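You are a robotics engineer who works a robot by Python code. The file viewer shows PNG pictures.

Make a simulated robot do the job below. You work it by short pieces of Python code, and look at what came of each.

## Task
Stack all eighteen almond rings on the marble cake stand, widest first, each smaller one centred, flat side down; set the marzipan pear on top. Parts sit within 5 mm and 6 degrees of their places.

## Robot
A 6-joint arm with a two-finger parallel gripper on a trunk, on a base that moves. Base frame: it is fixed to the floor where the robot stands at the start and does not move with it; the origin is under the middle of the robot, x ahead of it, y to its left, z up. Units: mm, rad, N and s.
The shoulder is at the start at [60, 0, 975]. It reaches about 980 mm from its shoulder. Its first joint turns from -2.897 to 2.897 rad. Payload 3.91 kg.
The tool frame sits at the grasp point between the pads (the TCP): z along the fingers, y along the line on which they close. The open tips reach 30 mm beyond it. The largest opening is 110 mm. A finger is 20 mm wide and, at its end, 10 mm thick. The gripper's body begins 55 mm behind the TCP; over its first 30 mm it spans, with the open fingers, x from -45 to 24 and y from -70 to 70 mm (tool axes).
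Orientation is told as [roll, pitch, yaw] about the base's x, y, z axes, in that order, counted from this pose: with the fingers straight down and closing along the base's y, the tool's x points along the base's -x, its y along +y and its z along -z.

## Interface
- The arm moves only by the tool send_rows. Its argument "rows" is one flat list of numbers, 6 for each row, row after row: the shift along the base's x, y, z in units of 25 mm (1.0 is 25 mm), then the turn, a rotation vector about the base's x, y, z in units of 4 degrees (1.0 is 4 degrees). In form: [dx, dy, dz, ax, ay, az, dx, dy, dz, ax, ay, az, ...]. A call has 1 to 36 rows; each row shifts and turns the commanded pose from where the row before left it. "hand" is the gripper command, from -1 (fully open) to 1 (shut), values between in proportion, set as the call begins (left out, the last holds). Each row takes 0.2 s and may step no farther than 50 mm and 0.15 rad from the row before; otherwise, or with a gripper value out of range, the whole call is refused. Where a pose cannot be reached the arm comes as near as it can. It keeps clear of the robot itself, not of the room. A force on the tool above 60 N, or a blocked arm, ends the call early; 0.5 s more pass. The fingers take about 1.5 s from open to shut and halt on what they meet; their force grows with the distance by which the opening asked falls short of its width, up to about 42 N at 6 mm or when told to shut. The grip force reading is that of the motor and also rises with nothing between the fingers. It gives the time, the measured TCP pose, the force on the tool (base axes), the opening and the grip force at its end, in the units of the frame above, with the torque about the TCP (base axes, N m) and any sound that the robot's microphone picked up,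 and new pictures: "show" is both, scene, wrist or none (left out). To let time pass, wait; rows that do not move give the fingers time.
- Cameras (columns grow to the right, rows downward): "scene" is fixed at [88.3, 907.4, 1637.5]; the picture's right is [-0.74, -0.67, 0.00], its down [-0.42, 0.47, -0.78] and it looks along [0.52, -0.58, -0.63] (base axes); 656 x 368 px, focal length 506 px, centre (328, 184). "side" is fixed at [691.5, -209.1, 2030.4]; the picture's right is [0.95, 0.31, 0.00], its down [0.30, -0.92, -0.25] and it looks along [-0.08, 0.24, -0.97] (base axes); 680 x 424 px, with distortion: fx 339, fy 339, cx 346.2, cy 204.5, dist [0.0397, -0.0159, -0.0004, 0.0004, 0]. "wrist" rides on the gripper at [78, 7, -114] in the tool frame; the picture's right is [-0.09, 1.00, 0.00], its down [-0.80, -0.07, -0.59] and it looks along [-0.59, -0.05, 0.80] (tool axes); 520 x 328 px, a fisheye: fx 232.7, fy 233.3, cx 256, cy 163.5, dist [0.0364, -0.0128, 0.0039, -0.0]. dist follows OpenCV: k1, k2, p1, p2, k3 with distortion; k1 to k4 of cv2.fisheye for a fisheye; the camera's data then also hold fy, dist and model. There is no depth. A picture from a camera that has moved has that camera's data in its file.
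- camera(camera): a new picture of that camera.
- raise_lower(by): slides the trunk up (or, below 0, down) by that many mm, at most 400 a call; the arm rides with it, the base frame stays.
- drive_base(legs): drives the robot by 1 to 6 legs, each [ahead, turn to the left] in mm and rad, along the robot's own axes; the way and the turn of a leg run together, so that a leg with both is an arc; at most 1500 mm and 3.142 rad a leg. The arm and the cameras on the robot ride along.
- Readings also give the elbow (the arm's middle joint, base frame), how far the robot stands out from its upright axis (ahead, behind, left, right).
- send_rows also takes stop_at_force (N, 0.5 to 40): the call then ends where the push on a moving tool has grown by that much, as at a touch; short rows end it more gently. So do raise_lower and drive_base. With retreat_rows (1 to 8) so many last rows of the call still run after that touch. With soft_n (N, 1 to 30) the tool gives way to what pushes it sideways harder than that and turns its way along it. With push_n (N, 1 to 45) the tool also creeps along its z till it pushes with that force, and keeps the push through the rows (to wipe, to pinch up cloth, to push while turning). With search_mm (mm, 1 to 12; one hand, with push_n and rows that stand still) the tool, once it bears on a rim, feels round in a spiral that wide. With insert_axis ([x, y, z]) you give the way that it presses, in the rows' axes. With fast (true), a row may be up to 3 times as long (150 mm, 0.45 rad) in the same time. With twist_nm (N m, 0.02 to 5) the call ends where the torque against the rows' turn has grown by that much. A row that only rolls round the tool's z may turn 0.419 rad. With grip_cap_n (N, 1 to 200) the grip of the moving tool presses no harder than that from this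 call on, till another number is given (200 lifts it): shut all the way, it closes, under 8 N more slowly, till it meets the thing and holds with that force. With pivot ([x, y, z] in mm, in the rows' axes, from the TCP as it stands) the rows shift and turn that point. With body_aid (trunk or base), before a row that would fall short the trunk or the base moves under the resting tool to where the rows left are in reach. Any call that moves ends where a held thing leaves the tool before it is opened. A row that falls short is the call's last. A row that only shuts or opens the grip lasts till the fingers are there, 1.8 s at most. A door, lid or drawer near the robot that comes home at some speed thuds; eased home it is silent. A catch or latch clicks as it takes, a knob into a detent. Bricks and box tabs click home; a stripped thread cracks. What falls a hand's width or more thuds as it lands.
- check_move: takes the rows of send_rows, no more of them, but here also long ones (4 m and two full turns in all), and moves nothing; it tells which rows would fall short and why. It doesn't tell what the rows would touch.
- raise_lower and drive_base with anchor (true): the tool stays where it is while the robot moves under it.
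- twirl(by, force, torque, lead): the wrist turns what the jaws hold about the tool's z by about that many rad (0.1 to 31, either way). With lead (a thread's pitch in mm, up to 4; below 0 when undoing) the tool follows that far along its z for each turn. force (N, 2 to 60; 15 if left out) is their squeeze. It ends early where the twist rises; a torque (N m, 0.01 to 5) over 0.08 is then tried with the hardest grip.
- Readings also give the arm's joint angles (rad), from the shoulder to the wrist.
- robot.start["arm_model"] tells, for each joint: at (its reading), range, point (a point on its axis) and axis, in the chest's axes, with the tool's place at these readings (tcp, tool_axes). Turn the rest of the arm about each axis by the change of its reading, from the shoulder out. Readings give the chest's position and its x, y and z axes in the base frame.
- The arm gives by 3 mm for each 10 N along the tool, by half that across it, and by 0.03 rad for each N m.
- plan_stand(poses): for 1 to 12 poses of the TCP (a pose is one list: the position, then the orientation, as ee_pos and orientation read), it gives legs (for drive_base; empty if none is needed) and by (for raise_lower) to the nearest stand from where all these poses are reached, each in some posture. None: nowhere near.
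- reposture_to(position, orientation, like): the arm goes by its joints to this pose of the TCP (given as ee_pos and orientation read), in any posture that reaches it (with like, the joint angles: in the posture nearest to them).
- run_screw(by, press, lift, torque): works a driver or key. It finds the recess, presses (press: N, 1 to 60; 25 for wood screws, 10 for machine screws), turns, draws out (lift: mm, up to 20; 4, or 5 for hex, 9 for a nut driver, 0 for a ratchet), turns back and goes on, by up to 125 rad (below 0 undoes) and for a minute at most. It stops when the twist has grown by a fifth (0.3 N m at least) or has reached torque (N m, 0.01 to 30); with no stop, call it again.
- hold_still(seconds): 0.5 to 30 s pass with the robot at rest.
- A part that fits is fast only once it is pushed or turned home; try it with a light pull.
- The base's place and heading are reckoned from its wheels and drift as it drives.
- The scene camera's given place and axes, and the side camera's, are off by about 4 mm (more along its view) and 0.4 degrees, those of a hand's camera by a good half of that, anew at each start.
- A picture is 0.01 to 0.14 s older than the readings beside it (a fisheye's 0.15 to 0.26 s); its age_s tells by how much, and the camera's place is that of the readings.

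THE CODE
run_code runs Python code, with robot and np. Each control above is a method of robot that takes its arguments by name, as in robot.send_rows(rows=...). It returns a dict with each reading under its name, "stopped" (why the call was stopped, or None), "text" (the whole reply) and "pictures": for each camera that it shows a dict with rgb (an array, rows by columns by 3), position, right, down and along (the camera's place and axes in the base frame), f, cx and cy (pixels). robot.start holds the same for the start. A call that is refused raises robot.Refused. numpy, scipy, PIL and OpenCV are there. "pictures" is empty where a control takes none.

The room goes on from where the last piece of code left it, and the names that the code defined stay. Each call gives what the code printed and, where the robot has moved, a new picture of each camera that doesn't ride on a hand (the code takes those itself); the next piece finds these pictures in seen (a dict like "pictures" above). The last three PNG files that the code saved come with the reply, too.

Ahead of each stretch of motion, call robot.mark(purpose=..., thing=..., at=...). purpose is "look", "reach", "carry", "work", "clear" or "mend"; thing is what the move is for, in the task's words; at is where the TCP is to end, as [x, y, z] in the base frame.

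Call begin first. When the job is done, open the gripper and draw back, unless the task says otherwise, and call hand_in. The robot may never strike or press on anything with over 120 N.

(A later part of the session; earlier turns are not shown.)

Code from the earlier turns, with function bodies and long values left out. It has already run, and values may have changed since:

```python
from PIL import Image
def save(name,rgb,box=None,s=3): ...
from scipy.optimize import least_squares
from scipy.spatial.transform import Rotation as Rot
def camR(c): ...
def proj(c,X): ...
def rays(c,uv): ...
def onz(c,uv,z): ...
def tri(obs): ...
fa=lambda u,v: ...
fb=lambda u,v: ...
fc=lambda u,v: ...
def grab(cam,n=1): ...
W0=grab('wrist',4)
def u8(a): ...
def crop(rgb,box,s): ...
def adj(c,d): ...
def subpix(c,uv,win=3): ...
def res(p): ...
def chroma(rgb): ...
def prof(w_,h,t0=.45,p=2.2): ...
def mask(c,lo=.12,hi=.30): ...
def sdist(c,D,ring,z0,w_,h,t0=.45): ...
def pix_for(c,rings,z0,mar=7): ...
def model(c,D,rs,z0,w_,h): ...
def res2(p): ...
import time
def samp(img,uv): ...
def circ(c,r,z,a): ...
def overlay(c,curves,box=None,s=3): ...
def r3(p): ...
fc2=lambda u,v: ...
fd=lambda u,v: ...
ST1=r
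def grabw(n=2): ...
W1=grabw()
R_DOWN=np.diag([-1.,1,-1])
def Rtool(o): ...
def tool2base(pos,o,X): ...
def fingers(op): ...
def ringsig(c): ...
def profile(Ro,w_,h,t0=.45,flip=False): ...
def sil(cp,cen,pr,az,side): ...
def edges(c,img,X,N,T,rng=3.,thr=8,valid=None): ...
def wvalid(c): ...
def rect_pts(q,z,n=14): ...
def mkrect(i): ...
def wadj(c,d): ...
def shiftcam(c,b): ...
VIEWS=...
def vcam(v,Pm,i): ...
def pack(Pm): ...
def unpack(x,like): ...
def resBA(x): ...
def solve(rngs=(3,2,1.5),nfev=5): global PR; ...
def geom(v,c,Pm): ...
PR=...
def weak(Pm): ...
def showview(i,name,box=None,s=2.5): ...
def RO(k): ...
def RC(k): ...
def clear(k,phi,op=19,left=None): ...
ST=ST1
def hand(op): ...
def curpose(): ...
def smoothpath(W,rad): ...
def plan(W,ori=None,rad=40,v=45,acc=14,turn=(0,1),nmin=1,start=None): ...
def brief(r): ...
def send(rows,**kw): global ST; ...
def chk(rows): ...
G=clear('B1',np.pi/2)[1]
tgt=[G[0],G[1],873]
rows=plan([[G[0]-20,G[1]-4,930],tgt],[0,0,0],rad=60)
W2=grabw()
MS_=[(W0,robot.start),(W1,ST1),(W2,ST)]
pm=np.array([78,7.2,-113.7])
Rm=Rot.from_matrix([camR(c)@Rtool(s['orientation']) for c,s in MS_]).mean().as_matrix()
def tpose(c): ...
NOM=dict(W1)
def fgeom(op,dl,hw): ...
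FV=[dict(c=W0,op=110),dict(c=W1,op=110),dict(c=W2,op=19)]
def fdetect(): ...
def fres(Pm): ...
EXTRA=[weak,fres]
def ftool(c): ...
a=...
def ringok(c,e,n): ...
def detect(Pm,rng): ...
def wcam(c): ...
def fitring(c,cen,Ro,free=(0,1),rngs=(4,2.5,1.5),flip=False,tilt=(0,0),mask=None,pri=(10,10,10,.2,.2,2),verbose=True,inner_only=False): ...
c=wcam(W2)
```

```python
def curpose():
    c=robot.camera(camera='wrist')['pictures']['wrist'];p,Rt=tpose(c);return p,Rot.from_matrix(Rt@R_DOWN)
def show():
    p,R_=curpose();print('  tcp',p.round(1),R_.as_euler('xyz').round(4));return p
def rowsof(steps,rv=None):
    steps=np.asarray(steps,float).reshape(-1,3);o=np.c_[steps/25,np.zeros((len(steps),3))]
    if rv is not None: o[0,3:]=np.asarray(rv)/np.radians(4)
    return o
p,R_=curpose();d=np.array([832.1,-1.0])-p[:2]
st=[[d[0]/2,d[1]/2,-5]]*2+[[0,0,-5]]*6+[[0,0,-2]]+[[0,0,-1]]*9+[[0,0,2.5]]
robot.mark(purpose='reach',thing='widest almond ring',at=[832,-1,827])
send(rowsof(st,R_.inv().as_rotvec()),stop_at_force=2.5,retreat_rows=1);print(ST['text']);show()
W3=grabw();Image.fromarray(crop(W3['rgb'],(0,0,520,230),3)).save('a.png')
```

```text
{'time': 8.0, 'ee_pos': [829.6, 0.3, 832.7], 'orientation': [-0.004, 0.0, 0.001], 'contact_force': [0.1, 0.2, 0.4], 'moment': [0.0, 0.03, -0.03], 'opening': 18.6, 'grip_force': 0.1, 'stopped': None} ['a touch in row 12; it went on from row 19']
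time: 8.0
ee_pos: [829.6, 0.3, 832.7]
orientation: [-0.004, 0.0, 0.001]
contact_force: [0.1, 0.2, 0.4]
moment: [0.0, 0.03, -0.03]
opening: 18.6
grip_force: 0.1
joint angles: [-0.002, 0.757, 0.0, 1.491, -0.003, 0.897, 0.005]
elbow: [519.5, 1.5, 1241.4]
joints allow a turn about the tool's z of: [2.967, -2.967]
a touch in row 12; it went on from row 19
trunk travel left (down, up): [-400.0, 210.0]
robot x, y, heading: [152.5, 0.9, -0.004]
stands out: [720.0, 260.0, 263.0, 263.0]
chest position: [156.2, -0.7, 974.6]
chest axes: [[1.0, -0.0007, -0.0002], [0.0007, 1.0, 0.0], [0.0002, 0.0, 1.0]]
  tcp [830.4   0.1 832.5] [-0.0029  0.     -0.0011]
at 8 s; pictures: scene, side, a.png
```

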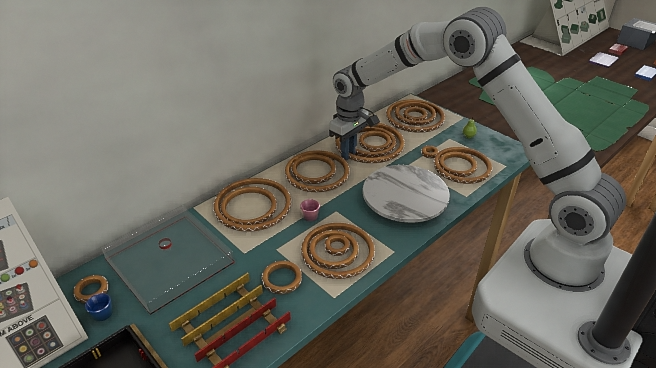

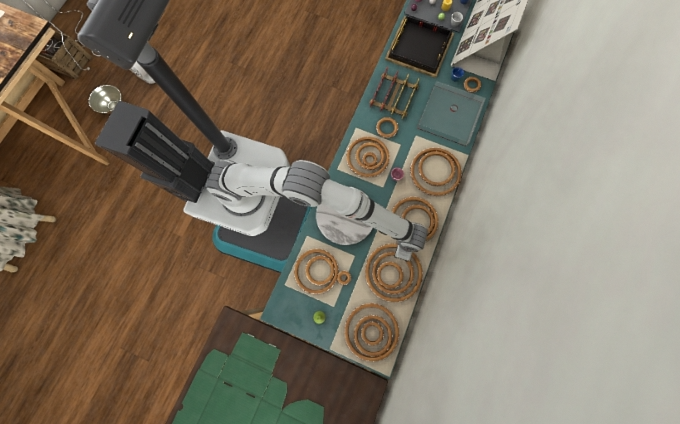

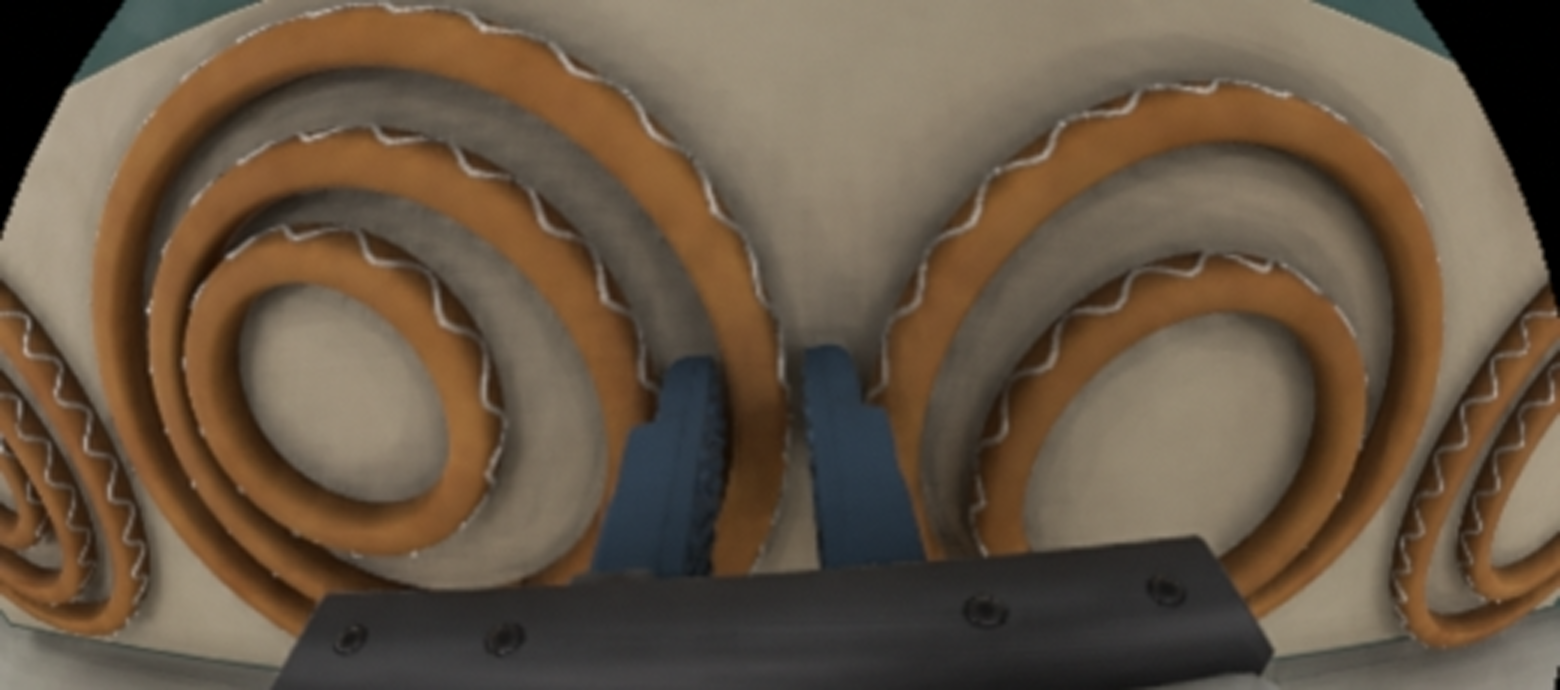

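```python
S2=grab('scene',3);c=shiftcam(adj(S2,PR['sc']),PR['base']);p,Rt=tpose(W3)
F=p+fingers(19)@Rt.T
print(proj(c,p+Rt@[0,0,30]))
Image.fromarray(np.hstack([overlay(c,[(F,(255,0,0))],(325,115,370,170),14),crop(c['rgb'],(325,115,370,170),14)])).save('a.png')
c=wcam(W3)
for k in('B1','B2','B3','C1','C2'):
    print(k,RC(k).round(1));fitring(c,[*RC(k),PR['zt'][0]],RO(k),(0,1,2))
print(PR['sc'],PR['sd'])
```

```text
[[348.631752   154.46366167]]
B1 [832.2 -95.3]
  fit [830.6 -95.3 799.1] tilt deg [0. 0.] R 100.3 sd [0.14  0.171 0.258] n 78 rms 0.22
B2 [830.2 -97.6]
  fit [828.3 -97.4 799.6] tilt deg [0. 0.] R 73.0 sd [0.142 0.208 0.438] n 66 rms 0.3
B3 [ 822.6 -108.8]
  fit [ 820.  -107.   801.3] tilt deg [0. 0.] R 45.6 sd [0.164 0.219 0.296] n 133 rms 0.26
C1 [850.4 111.2]
  fit [849.  110.8 799.2] tilt deg [0. 0.] R 86.6 sd [0.115 0.202 0.265] n 101 rms 0.27
C2 [862.7 111.5]
  fit [860.5 110.2 800.6] tilt deg [0. 0.] R 59.3 sd [0.194 0.354 0.493] n 84 rms 0.2
[-0.07096153 -3.2768928  -0.79615444  0.00134114  0.00117111  0.00602263] [ 1.17005859 -3.33580928  1.276273   -0.00590834 -0.00421393  0.00385641]
at 8 s; pictures: a.png
```

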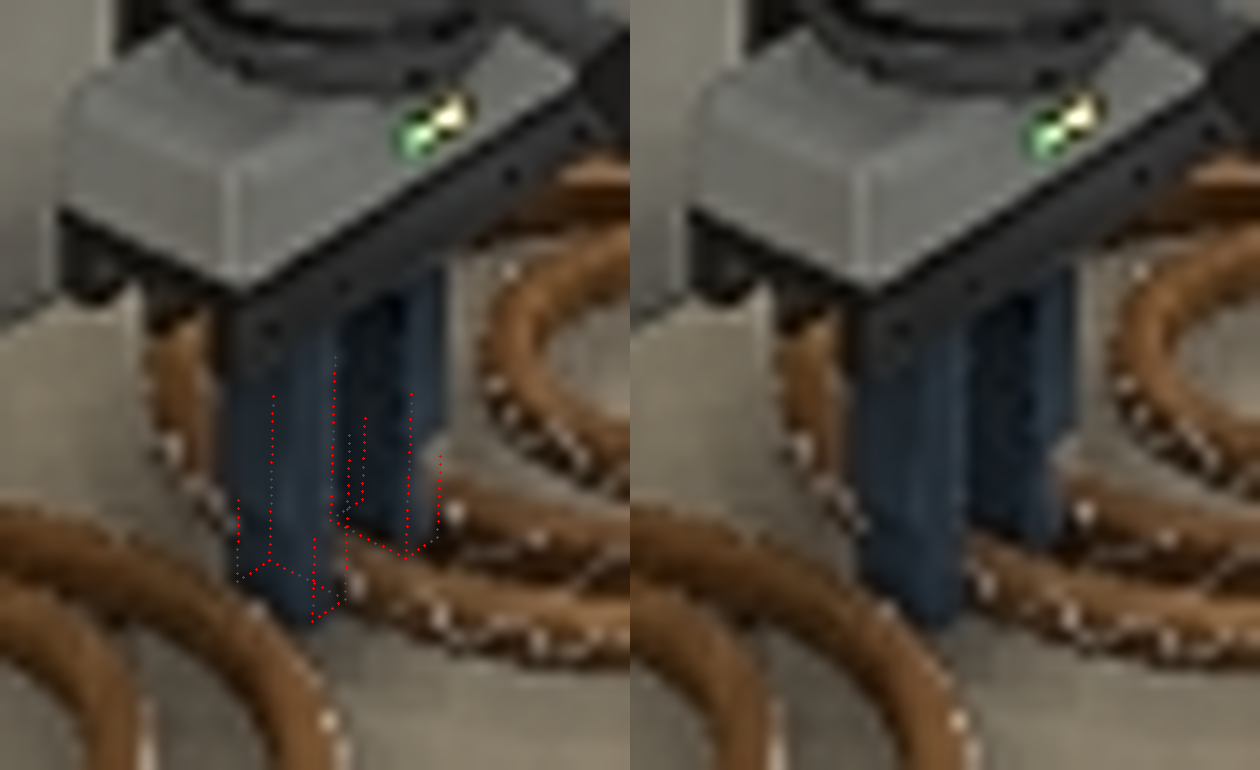

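```python
for i in range(3):
    q=robot.camera(camera='wrist');p_=q['pictures']['wrist'];print(q.get('time'),p_['age_s'],p_['position'],np.abs(p_['rgb']-W3['rgb']).mean())
ST=robot.hold_still(seconds=.5);brief(ST)
W3b=grabw();print(W3b['position'],np.abs(W3b['rgb']-W3['rgb']).mean())
fitring(wcam(W3b),[*RC('B1'),PR['zt'][0]],RO('B1'),(0,1,2));
p,X=fitring(wcam(W3b),[*RC('B1'),799],RO('B1'),(0,1,2))
p2,X2=fitring(wcam(W2),[*RC('B1'),795],RO('B1'),(0,1,2))
Image.fromarray(np.vstack([overlay(wcam(W3b),[(X,(0,0,255))],(0,0,300,200),4),overlay(wcam(W2),[(X2,(0,0,255))],(0,0,300,200),4)])).save('a.png')
```

```text
None 0.239 [752.4   7.7 946.2] 7.6767335
None 0.239 [752.4   7.7 946.2] 1.9712105
None 0.239 [752.4   7.7 946.2] 7.4403434
{'time': 8.5, 'ee_pos': [829.7, 0.3, 832.7], 'orientation': [-0.004, 0.0, 0.001], 'contact_force': [-0.5, -0.3, -0.4], 'moment': [0.0, -0.01, -0.02], 'opening': 18.6, 'grip_force': 0.1, 'stopped': None} ['mean force: [-0.27, -0.33, -0.15]']
[752.4   7.7 946.2] 3.2500656
  fit [830.4 -95.3 798.3] tilt deg [0. 0.] R 100.3 sd [0.135 0.167 0.257] n 78 rms 0.21
  fit [830.4 -95.3 798.3] tilt deg [0. 0.] R 100.3 sd [0.135 0.167 0.257] n 78 rms 0.21
  fit [832.  -95.  794.6] tilt deg [0. 0.] R 100.3 sd [0.13  0.133 0.232] n 116 rms 0.23
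at 9 s; pictures: scene, side, a.png
```

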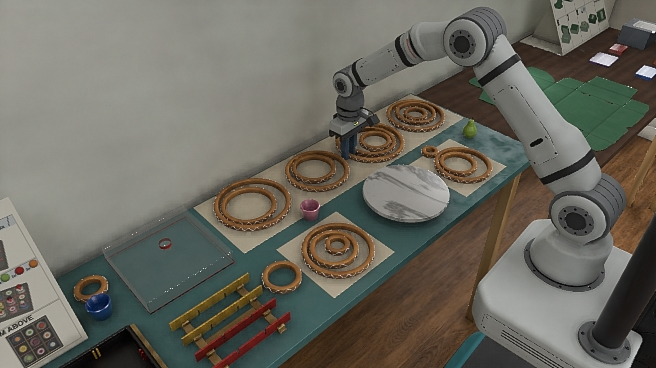

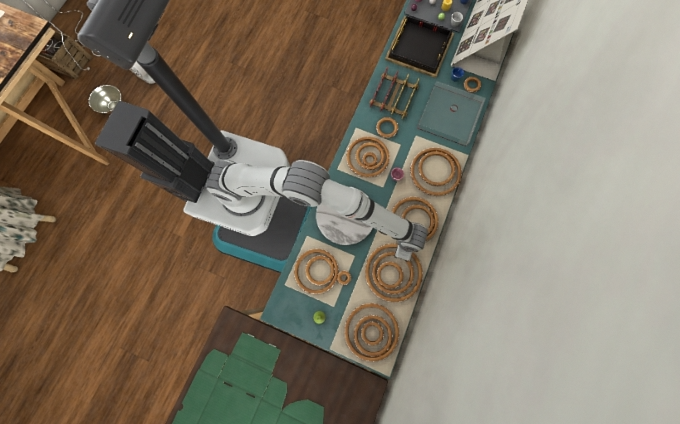

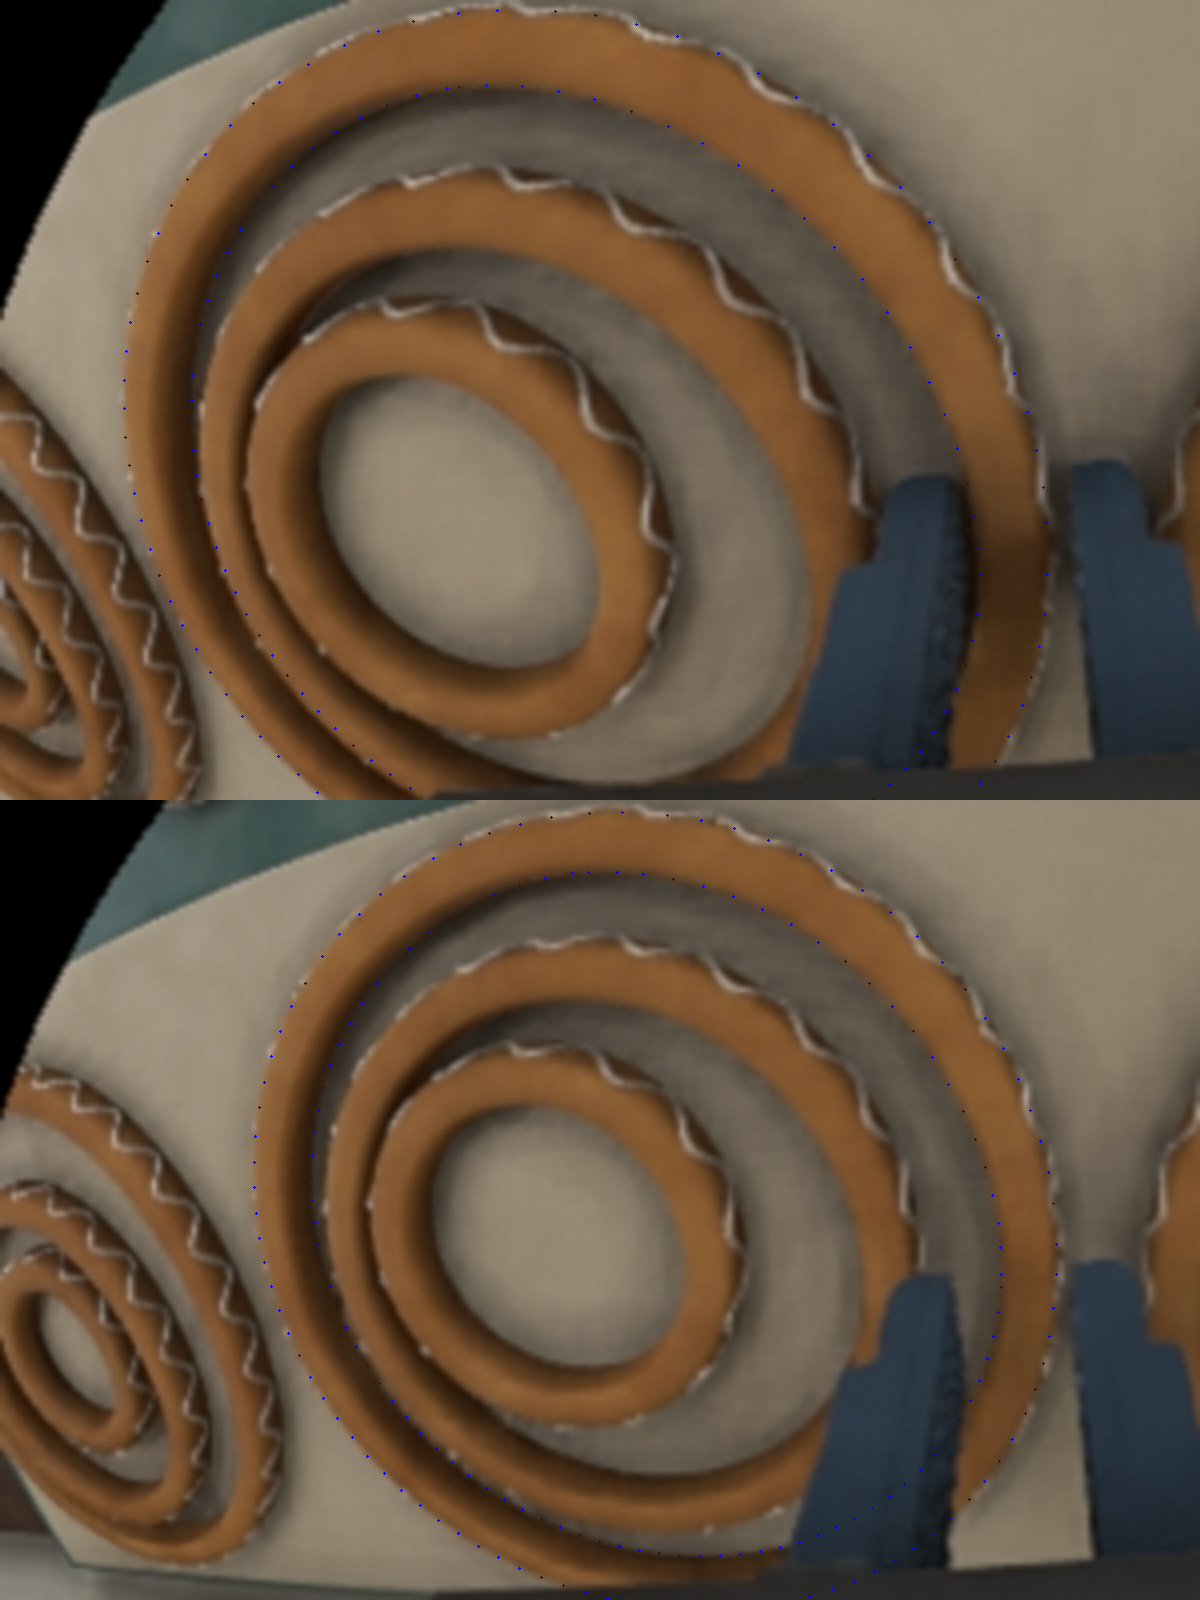

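```python
robot.mark(purpose='reach',thing='widest almond ring',at=[830.4,-1,831])
send(rowsof([[0,-1.2,-1.4]]+[[0,0,0]]*5),hand=1,grip_cap_n=25);show()
W4=grabw();p,X=fitring(wcam(W4),[830.4,-95.3,799],RO('B1'),(0,1,2,3,4))
Image.fromarray(overlay(wcam(W4),[(X,(0,0,255))],(0,0,520,230),3)).save('a.png')
VIEWS[3]['sig']=[2,2,2];VIEWS[4]['sig']=[4,4,4]
VIEWS.append(dict(c=W3b,kind='w',rings=['B1','B2','B3','C1','C2','A1','D1']))
def resBA(x):
    Pm=unpack(x,PR);R_=[]
    for i,v in enumerate(VIEWS):
        c=vcam(v,Pm,i);e,n,ok,wt=v['det'];X=np.vstack([g[1] for g in geom(v,c,Pm)])[ok]
        r=((proj(c,X)-e)*n).sum(1)/wt;v['rms']=float(np.median(np.abs(r*wt))*1.48);R_.append(np.sign(r)*np.sqrt(2*np.log1p(r*r/2))*.5)
        if v['kind'][0]=='w': R_+=[Pm['n%d'%i][:3]/v.get('sig',.6),Pm['n%d'%i][3:]/.0012]
    R_+=[Pm['sc'][:3]/4,Pm['sc'][3:]/.007,Pm['sd'][:3]/4,Pm['sd'][3:]/.007,Pm['w'][:3]/[2.4,2.4,4],Pm['w'][3:]/.0045,Pm['base']/[5,3,.008]]
    for f_ in EXTRA: R_.append(f_(Pm))
    return np.concatenate(R_)
FV[2]['op']=18.7
EXTRA=[weak,fres,lambda Pm:(Pm['zt']-799.5)/.8]
solve((3,2,1.5));print([PR['n%d'%i][:3]@camR(VIEWS[i]['c']) for i in(2,3,4,5)])
```

```text
{'time': 9.8, 'ee_pos': [830.3, -0.0, 830.5], 'orientation': [0.003, -0.002, 0.002], 'contact_force': [-0.1, 0.3, 0.6], 'moment': [0.07, 0.01, 0.02], 'opening': 12.9, 'grip_force': 24.0, 'stopped': None} ['mean force: [0.33, -0.13, 0.68]']
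  tcp [829.1  -1.3 830.2] [ 0.0002 -0.0045  0.0009]
  fit [826.6 -95.7 798. ] tilt deg [0. 0.] R 100.3 sd [0.164 0.197 0.485 0.005 0.006] n 78 rms 0.21
[(0.25, 955), (0.33, 1215), (0.26, 340), (0.26, 704), (0.38, 258), (0.38, 262)]
w [ 0.9373  1.1082  4.6613 -0.0006  0.0024  0.0021] +- [0.2127 0.2588 0.4829 0.0015 0.0012 0.0011]
base [-0.8425  0.5724 -0.0014] +- [1.2358 1.3132 0.0016]
zt [799.0271] +- [0.5998]
stand [603.9627  43.7074 828.2701 107.7743   9.6803] +- [0.7188 0.7051 0.8587 0.2629 0.9578]
shape [11.6528 13.1693] +- [0.1151 0.2243]
dia [99.9732  4.5368] +- [0.2126 0.0139]
[array([-0.05183651,  0.25062332,  0.3821367 ]), array([-1.06229313,  0.67357214,  1.56566776]), array([-1.72856405, -0.44716838,  3.01953649]), array([ 0.08818236, -0.02806462, -0.28355968])]
at 10 s; pictures: scene, side, a.png
```

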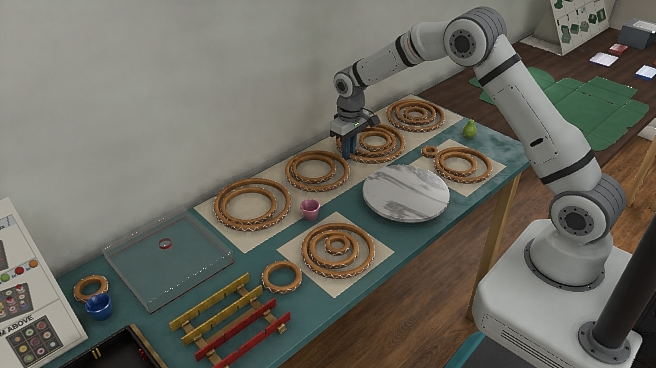

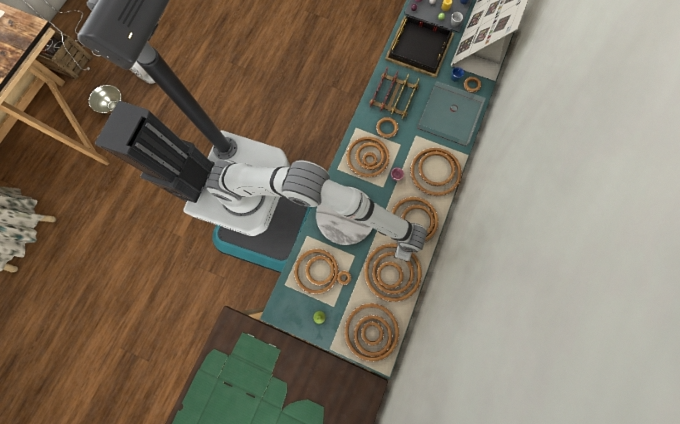

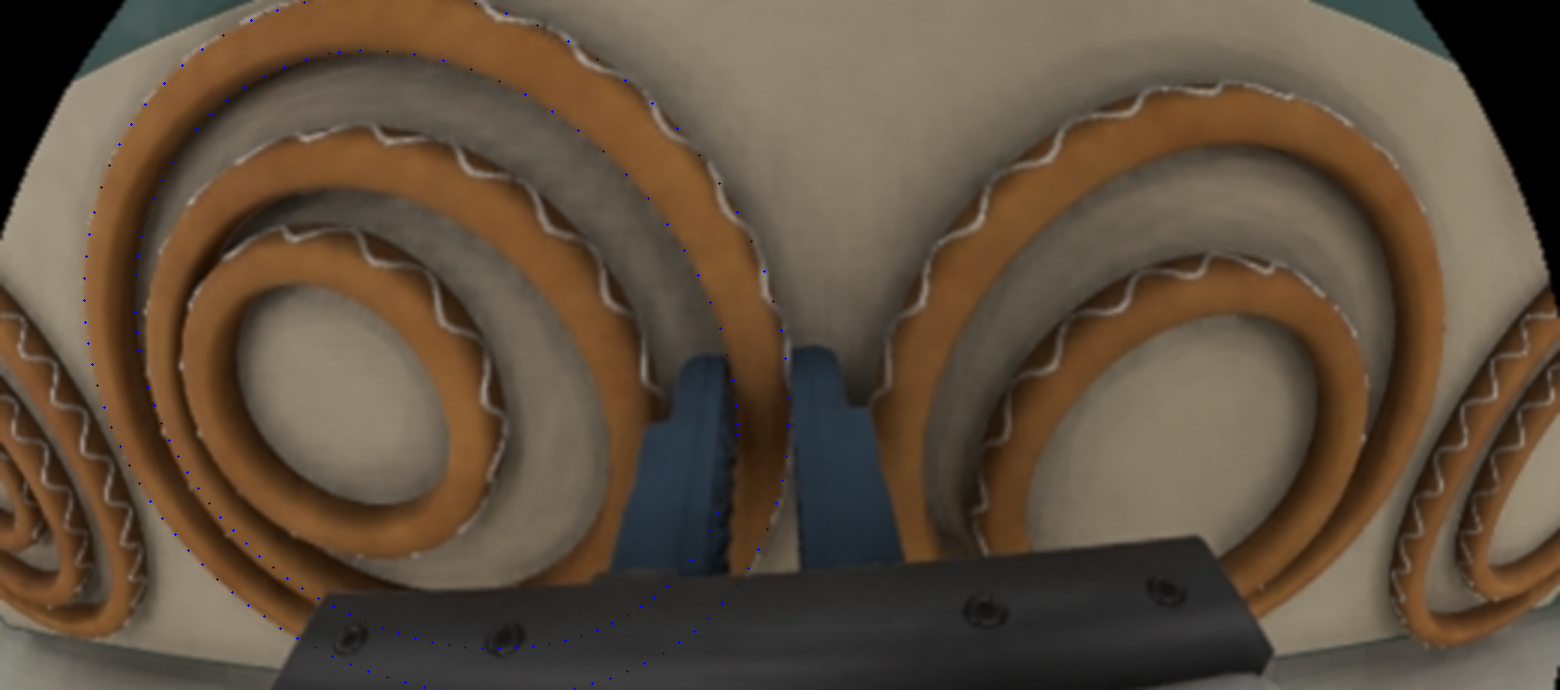

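```python
Z2=np.zeros((2,6))
def inhand(c,p):
    t,Rt=tpose(c);return Rt.T@(p[:3]-t),Rt.T@Rot.from_rotvec([p[3],p[4],0]).apply([0,0,1])
p,X=fitring(wcam(W4),[827,-95.3,799],RO('B1'),(0,1,2,3,4));IH=inhand(W4,p);print(IH)
SCEN=PR['stand'][:2].copy();p0,R_=curpose()
tg=np.r_[SCEN,PR['stand'][2]+25]-R_DOWN@IH[0];print(tg)
robot.mark(purpose='carry',thing='widest almond ring',at=[float(tg[0]),float(tg[1]),860])
send(np.vstack([plan([[p0[0],p0[1],900],[tg[0],tg[1],905],tg],[0,0,0],rad=35,v=38,acc=11),Z2]));show()
W5=grabw();t,Rt=tpose(W5);p,X=fitring(wcam(W5),t+Rt@IH[0],RO('B1'),(0,1,2,3,4),rngs=(8,5,3,1.5));print(inhand(W5,p))
az=np.linspace(0,6.28,120)
Image.fromarray(overlay(wcam(W5),[(X,(0,0,255)),(circ(SCEN,PR['stand'][3],PR['stand'][2],az),(255,0,0))],(0,0,520,230),3)).save('a.png')
```

```text
fit [826.  -95.3 799. ] tilt deg [ 0. -0.] R 100.0 sd [0.164 0.196 0.484 0.005 0.006] n 78 rms 0.2
(array([  3.31237787, -94.00047076,  31.12504341]), array([-0.00387198, -0.00018357, -0.99999249]))
[607.27511517 137.70785894 884.39509812]
{'time': 12.7, 'ee_pos': [604.9, 138.0, 887.3], 'orientation': [0.001, 0.007, -0.002], 'contact_force': [-0.2, 0.1, 0.3], 'moment': [0.11, -0.02, 0.0], 'opening': 11.8, 'grip_force': 24.0, 'stopped': None} ['mean force: [-0.18, 0.31, -1.16]']
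  tcp [606.3 138.2 885.9] [ 0.0017  0.0045 -0.0002]
  fit [600.8  44.8 852.6] tilt deg [1.2 0.2] R 100.0 sd [0.142 0.192 0.42  0.005 0.005] n 77 rms 0.19
(array([  5.32954703, -93.4355836 ,  33.22786921]), array([ 0.00043838, -0.01925696, -0.99981447]))
at 13 s; pictures: scene, side, a.png
```

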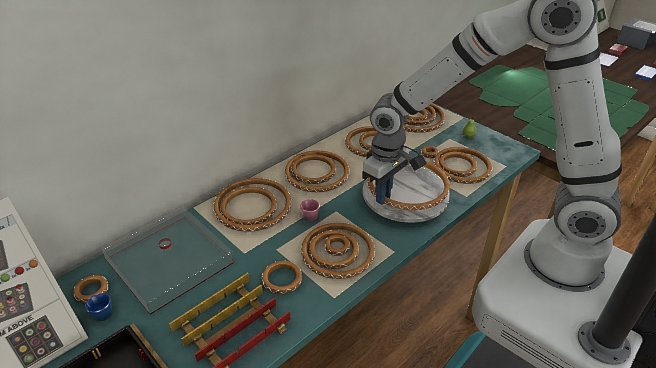

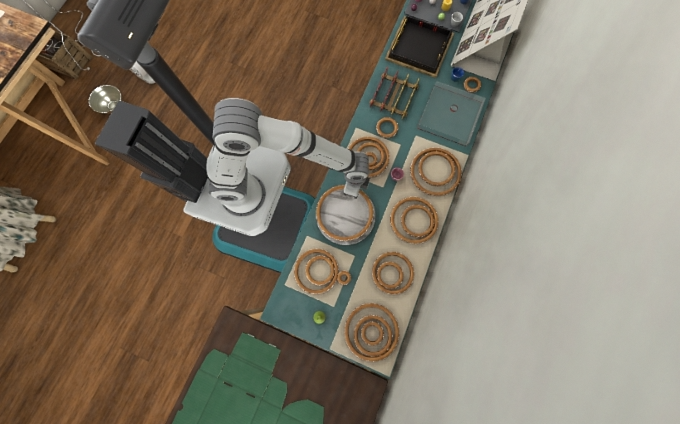

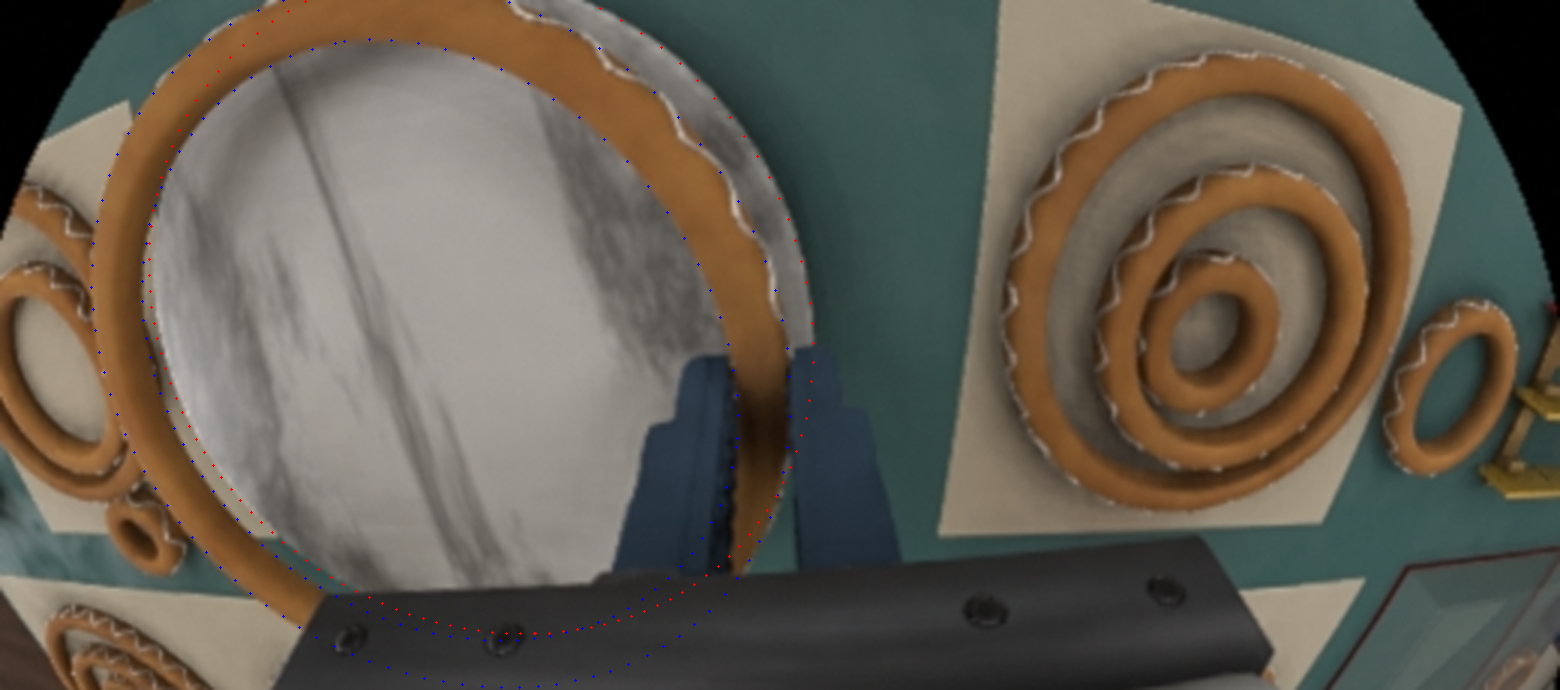

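```python
VIEWS.append(dict(c=W5,kind='w',rings=['F1','F2','F3','G','E2','S']))
t0=time.time();solve((3,1.5),nfev=4);print(time.time()-t0,PR['n6'])
c=vcam(VIEWS[6],PR,6);t,Rt=tpose(W5)
p,X=fitring(c,t+Rt@IH[0],RO('B1'),(0,1,2,3,4),rngs=(8,5,3,1.5))
# cross-check in the two fixed cameras
def fixed(name):
    q=grab(name,2);return shiftcam(adj(q,PR['sc' if name=='scene' else 'sd']),PR['base'])
cs,cd=fixed('scene'),fixed('side')
for q in(cs,cd): fitring(q,p[:3],RO('B1'),(0,1),rngs=(2,1.5),tilt=p[3:5])
showview(6,'a.png',(0,0,520,230),3)
```

```text
[(0.25, 956), (0.35, 1212), (0.24, 340), (0.25, 706), (0.36, 258), (0.36, 263), (0.35, 279)]
w [ 0.986   1.1753  4.5479 -0.0003  0.0021  0.0022] +- [0.1931 0.2348 0.4788 0.0013 0.0011 0.0011]
base [-0.3681  0.9543 -0.0016] +- [1.0375 1.1391 0.0015]
zt [798.8144] +- [0.5598]
stand [604.2778  43.8203 828.0067 107.7819   9.5328] +- [0.5266 0.4797 0.6868 0.2127 0.7181]
shape [11.6339 13.2664] +- [0.1081 0.1987]
dia [99.9725  4.5297] +- [0.1955 0.0127]
30.405184507369995 [-0.04601668  0.15501374 -0.63731467  0.00007509  0.00021647  0.00008815]
  fit [600.5  44.8 853.2] tilt deg [1.2 0.3] R 100.0 sd [0.142 0.192 0.42  0.005 0.005] n 77 rms 0.21
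  fit [599.8  46.5 853.2] tilt deg [1.2 0.3] R 100.0 sd [0.389 0.445] n 91 rms 0.27
  fit [600.2  46.  853.2] tilt deg [1.2 0.3] R 100.0 sd [0.38  0.405] n 162 rms 0.52
at 13 s; pictures: a.png
```

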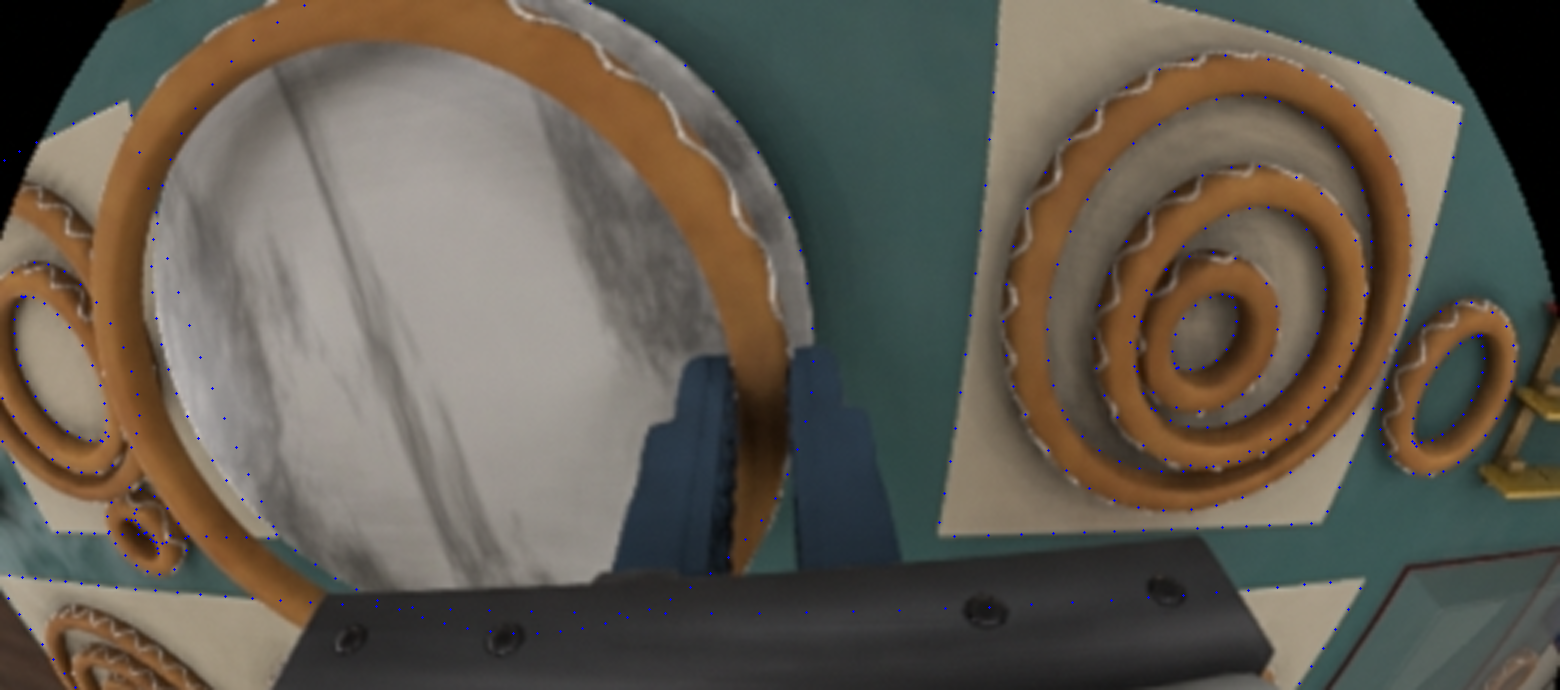

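```python
SCEN=PR['stand'][:2].copy()
def lower(dxy,dz,rv=None,force=2.5,extra=4):
    fast=max(dz-2.5,0);n=max(2,int(np.ceil(fast/5)))
    st=np.zeros((n,3));st[:,2]=-fast/n;m=1 if n<3 else 2;st[:m,:2]=np.asarray(dxy)/m
    st=np.vstack([st,[[0,0,-1]]*int(round(dz-fast+extra))])
    return send(rowsof(st,rv),stop_at_force=force)
lower([4,-1.4],27);show()
W6=grabw();t,Rt=tpose(W6);p,X=fitring(wcam(W6),[*SCEN,828],RO('B1'),(0,1,2,3,4),rngs=(5,3,1.5))
Image.fromarray(overlay(wcam(W6),[(X,(0,0,255)),(circ(SCEN,PR['stand'][3],PR['stand'][2],az),(255,0,0))],(0,0,520,230),3)).save('a.png')
```

```text
{'time': 14.7, 'ee_pos': [613.9, 137.8, 861.4], 'orientation': [-0.005, 0.006, -0.001], 'contact_force': [-0.8, 1.3, 2.0], 'moment': [-0.17, 0.05, -0.02], 'opening': 11.8, 'grip_force': 23.9, 'stopped': "stopped in row 7: the force on the tool changed by as much as was asked; the commanded pose now lies on the row's line, as far along as the tool got"} ["stopped in row 7: the force on the tool changed by as much as was asked; the commanded pose now lies on the row's line, as far along as the tool got"]
  tcp [614.8 136.7 862. ] [-0.0052  0.0019  0.0005]
  fit [609.8  43.  830.1] tilt deg [ 0.2 -0. ] R 100.0 sd [0.166 0.204 0.434 0.005 0.005] n 83 rms 0.21
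at 15 s; pictures: scene, side, a.png
```

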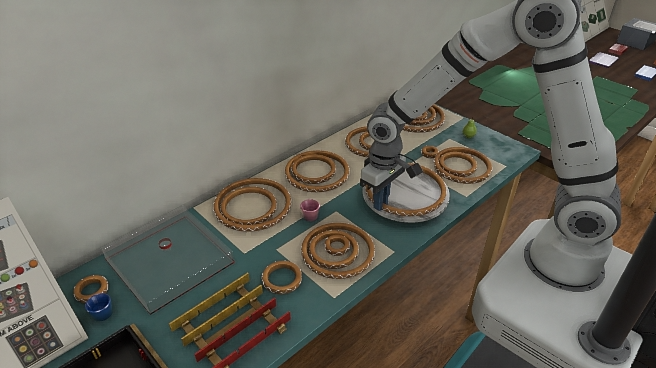

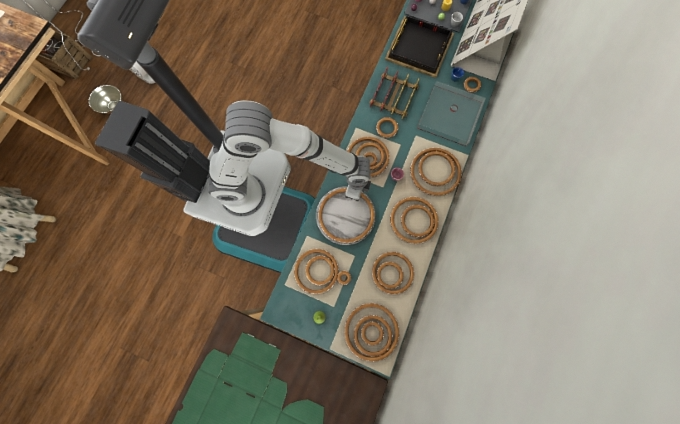

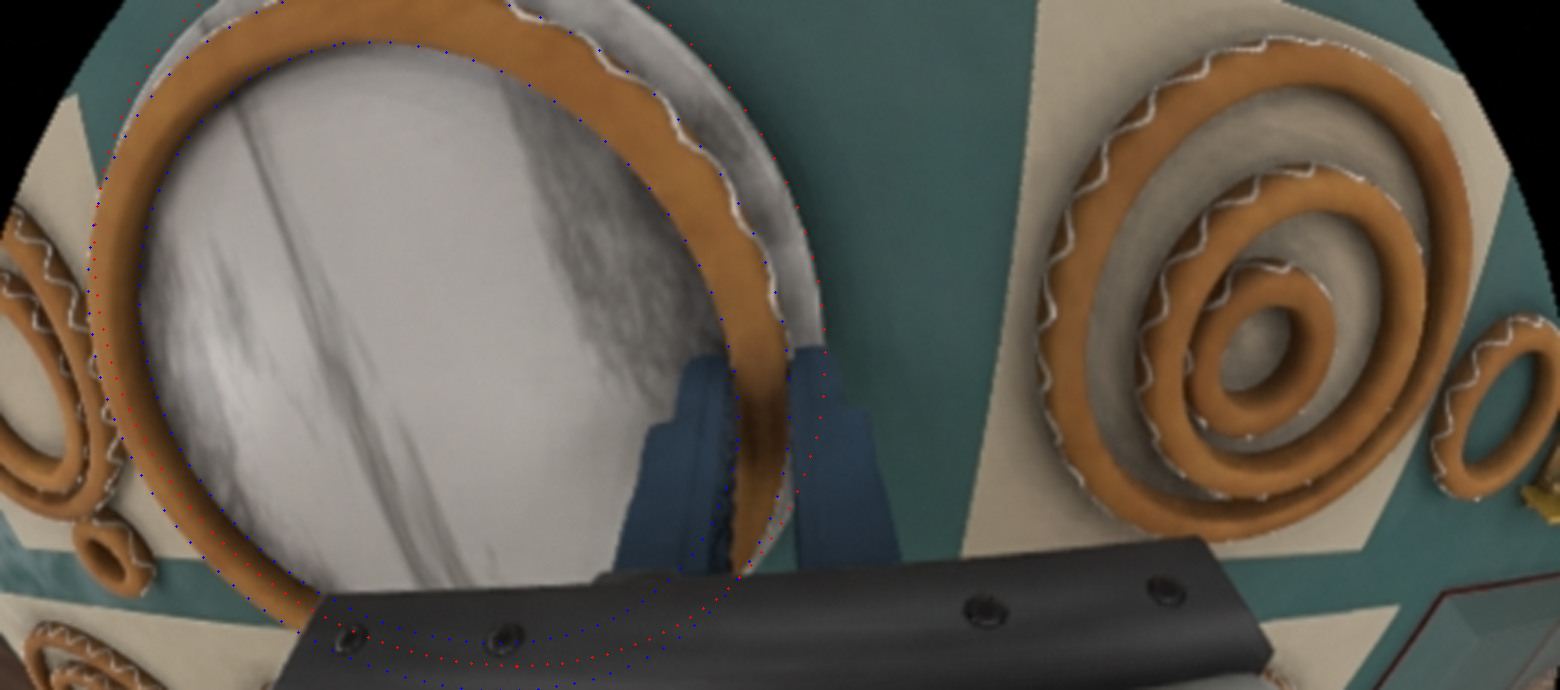

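```python
AM=robot.start['arm_model'];JI=[0,1,3,4,5,6];AX=np.array(AM['axis'],float);PT=np.array(AM['point'],float);Q0=np.array(AM['at'])
def fk(q6,chest=None):
    chest=np.array(ST['chest position'] if chest is None else chest);CA=np.array(ST['chest axes']).T
    Rr=np.eye(3);t=np.zeros(3);ax=[];pt=[]
    for j,q in zip(JI,q6):
        a=AX[j]/np.linalg.norm(AX[j]);ax.append(CA@Rr@a);pt.append(CA@(Rr@PT[j]+t)+chest)
        Rj=Rot.from_rotvec(a*(q-Q0[j])).as_matrix();t=Rr@(PT[j]-Rj@PT[j])+t;Rr=Rr@Rj
    p=CA@(Rr@np.array(AM['tcp'])+t)+chest;J=np.array([np.r_[np.cross(a,p-b),a] for a,b in zip(ax,pt)]).T
    return p,Rot.from_matrix(CA@Rr),J
def ik(p,R_,q):
    q=np.array(q,float)
    for i in range(30):
        p1,R1,J=fk(q);e=np.r_[p-p1,(R_*R1.inv()).as_rotvec()];d=np.linalg.solve(J,e);q+=d*min(1,.4/max(abs(d).max(),1e-9))
        if abs(d).max()<1e-6: break
    return q
qn=np.array(ST['joint angles'])[JI];print(fk(qn)[0],ST['ee_pos'],qn)
E_=lambda o:Rot.from_euler('xyz',o)
D=[([828.3,-.4,871.7],[-.0006,-.0003,.0001],[831,-2.3,871.3],[-.0023,.0017,-.0007]),([829.4,.9,832],[.0017,-.002,.0008],[830.4,.1,832.5],[-.0029,0,-.0011]),([829.4,-.3,830.6],[.0017,-.002,.0008],[829.1,-1.3,830.2],[.0002,-.0045,.0009]),([607.6,138.7,884.8],[.0015,.0025,-.0001],[606.3,138.2,885.9],[.0017,.0045,-.0002]),([611.6,137.3,862],[.0015,.0025,-.0001],[614.8,136.7,862],[-.0052,.0019,.0005])]
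for a,b,c_,d in D:
    qc=ik(np.array(a),E_(b),qn);qm=ik(np.array(c_),E_(d),qn);J=fk(qc)[2]
    print(qc.round(3),'err mrad',((qm-qc)*1000).round(1),'per mm down',(np.linalg.solve(J,[0,0,-1,0,0,0])*1000).round(2),'per mm x',(np.linalg.solve(J,[1,0,0,0,0,0])*1000).round(2))
```

```text
[612.38562871 136.18587885 861.07774355] [613.9, 137.8, 861.4] [-0.335  0.339  2.159 -0.005  0.651  0.34 ]
[-0.002  0.7    1.477 -0.001  0.965  0.001] err mrad [  2.5   7.6 -13.1  -2.1   7.5  -0.6] per mm down [-0.    1.25  0.71 -0.   -1.97  0.  ] per mm x [ 0.    2.27 -4.28  0.    2.   -0.  ]
[-0.003  0.755  1.496  0.002  0.889  0.   ] err mrad [-0.2  2.4 -6.2 -5.9  5.9  5.8] per mm down [-0.    1.41  0.43  0.   -1.84 -0.01] per mm x [ 0.    2.16 -4.26 -0.    2.09  0.  ]
[-0.001  0.757  1.497  0.002  0.886 -0.002] err mrad [ 1.1 -1.2  3.6 -1.9 -4.9 -0. ] per mm down [-0.    1.42  0.42  0.   -1.84 -0.01] per mm x [ 0.    2.16 -4.26 -0.    2.1   0.01]
[-0.342  0.284  2.156  0.004  0.703  0.339] err mrad [ 0.5 -4.   2.1  1.3  3.7 -1.4] per mm down [-0.    1.87  0.83  0.01 -2.7  -0.01] per mm x [ 0.8   1.82 -2.84 -0.01  1.01 -0.8 ]
[-0.336  0.334  2.163  0.004  0.646  0.332] err mrad [  0.7   5.8  -9.6 -10.8   5.5   7.3] per mm down [-0.    1.98  0.67  0.01 -2.65 -0.02] per mm x [ 0.78  1.73 -2.87 -0.01  1.15 -0.77]
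at 15 s; pictures: none, as the robot has not moved
```

```python
LOG=[]
_send=send
def send(rows,**kw):
    a=curpose();q0=ST['joint angles'];r=_send(rows,**kw);b=curpose();LOG.append(dict(rows=np.array(rows),kw=kw,a=a,b=b,q0=q0,r={k:v for k,v in r.items() if k!='pictures'}))
    print('  tcp',b[0].round(1),b[1].as_euler('xyz').round(4),'err',(b[0]-a[0]-np.asarray(rows).reshape(-1,6)[:,:3].sum(0)*25).round(1));return r
def brief(r): print(r['time'],'F',r['contact_force'],'M',r['moment'],'open',r['opening'],'grip',r['grip_force'],[l[:90] for l in r['text'].split('\n') if not l.startswith(('time','ee_pos','orient','contact_f','moment','opening','grip_f','joint','elbow','trunk','robot x','stands','chest'))])
robot.mark(purpose='carry',thing='widest almond ring',at=[609.3,137.5,860])
send(rowsof([[-2.7,.4,1],[-2.7,.4,0],[0,0,-1],[0,0,-1],[0,0,-1],[0,0,-.7],[0,0,0],[0,0,0]]))
W6=grabw();t,Rt=tpose(W6);p,X=fitring(wcam(W6),[*SCEN,828],RO('B1'),(0,1,2,3,4),rngs=(5,3,1.5))
cs,cd=fixed('scene'),fixed('side')
for q in(cs,cd): fitring(q,[*p[:2],828],RO('B1'),(0,1),rngs=(2,1.5))
Image.fromarray(overlay(wcam(W6),[(X,(0,0,255)),(circ(SCEN,PR['stand'][3],PR['stand'][2],az),(255,0,0))],(0,0,520,230),3)).save('a.png')
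```

```text
16.4 F [1.7, -2.0, 5.8] M [-0.03, 0.07, 0.01] open 11.8 grip 24.2 ['mean force: [1.6, -2.06, 5.46]']
  tcp [607.  138.3 860.7] [-0.0014  0.0031 -0.0013] err [-2.3  0.8  1.4]
  fit [601.8  44.6 828.8] tilt deg [0.1 0.1] R 100.0 sd [0.167 0.207 0.426 0.005 0.005] n 89 rms 0.21
  fit [602.4  43.3 828. ] tilt deg [0. 0.] R 100.0 sd [0.411 0.465] n 92 rms 0.3
  fit [601.7  45.1 828. ] tilt deg [0. 0.] R 100.0 sd [0.394 0.427] n 161 rms 0.45
at 16 s; pictures: scene, side, a.png
```

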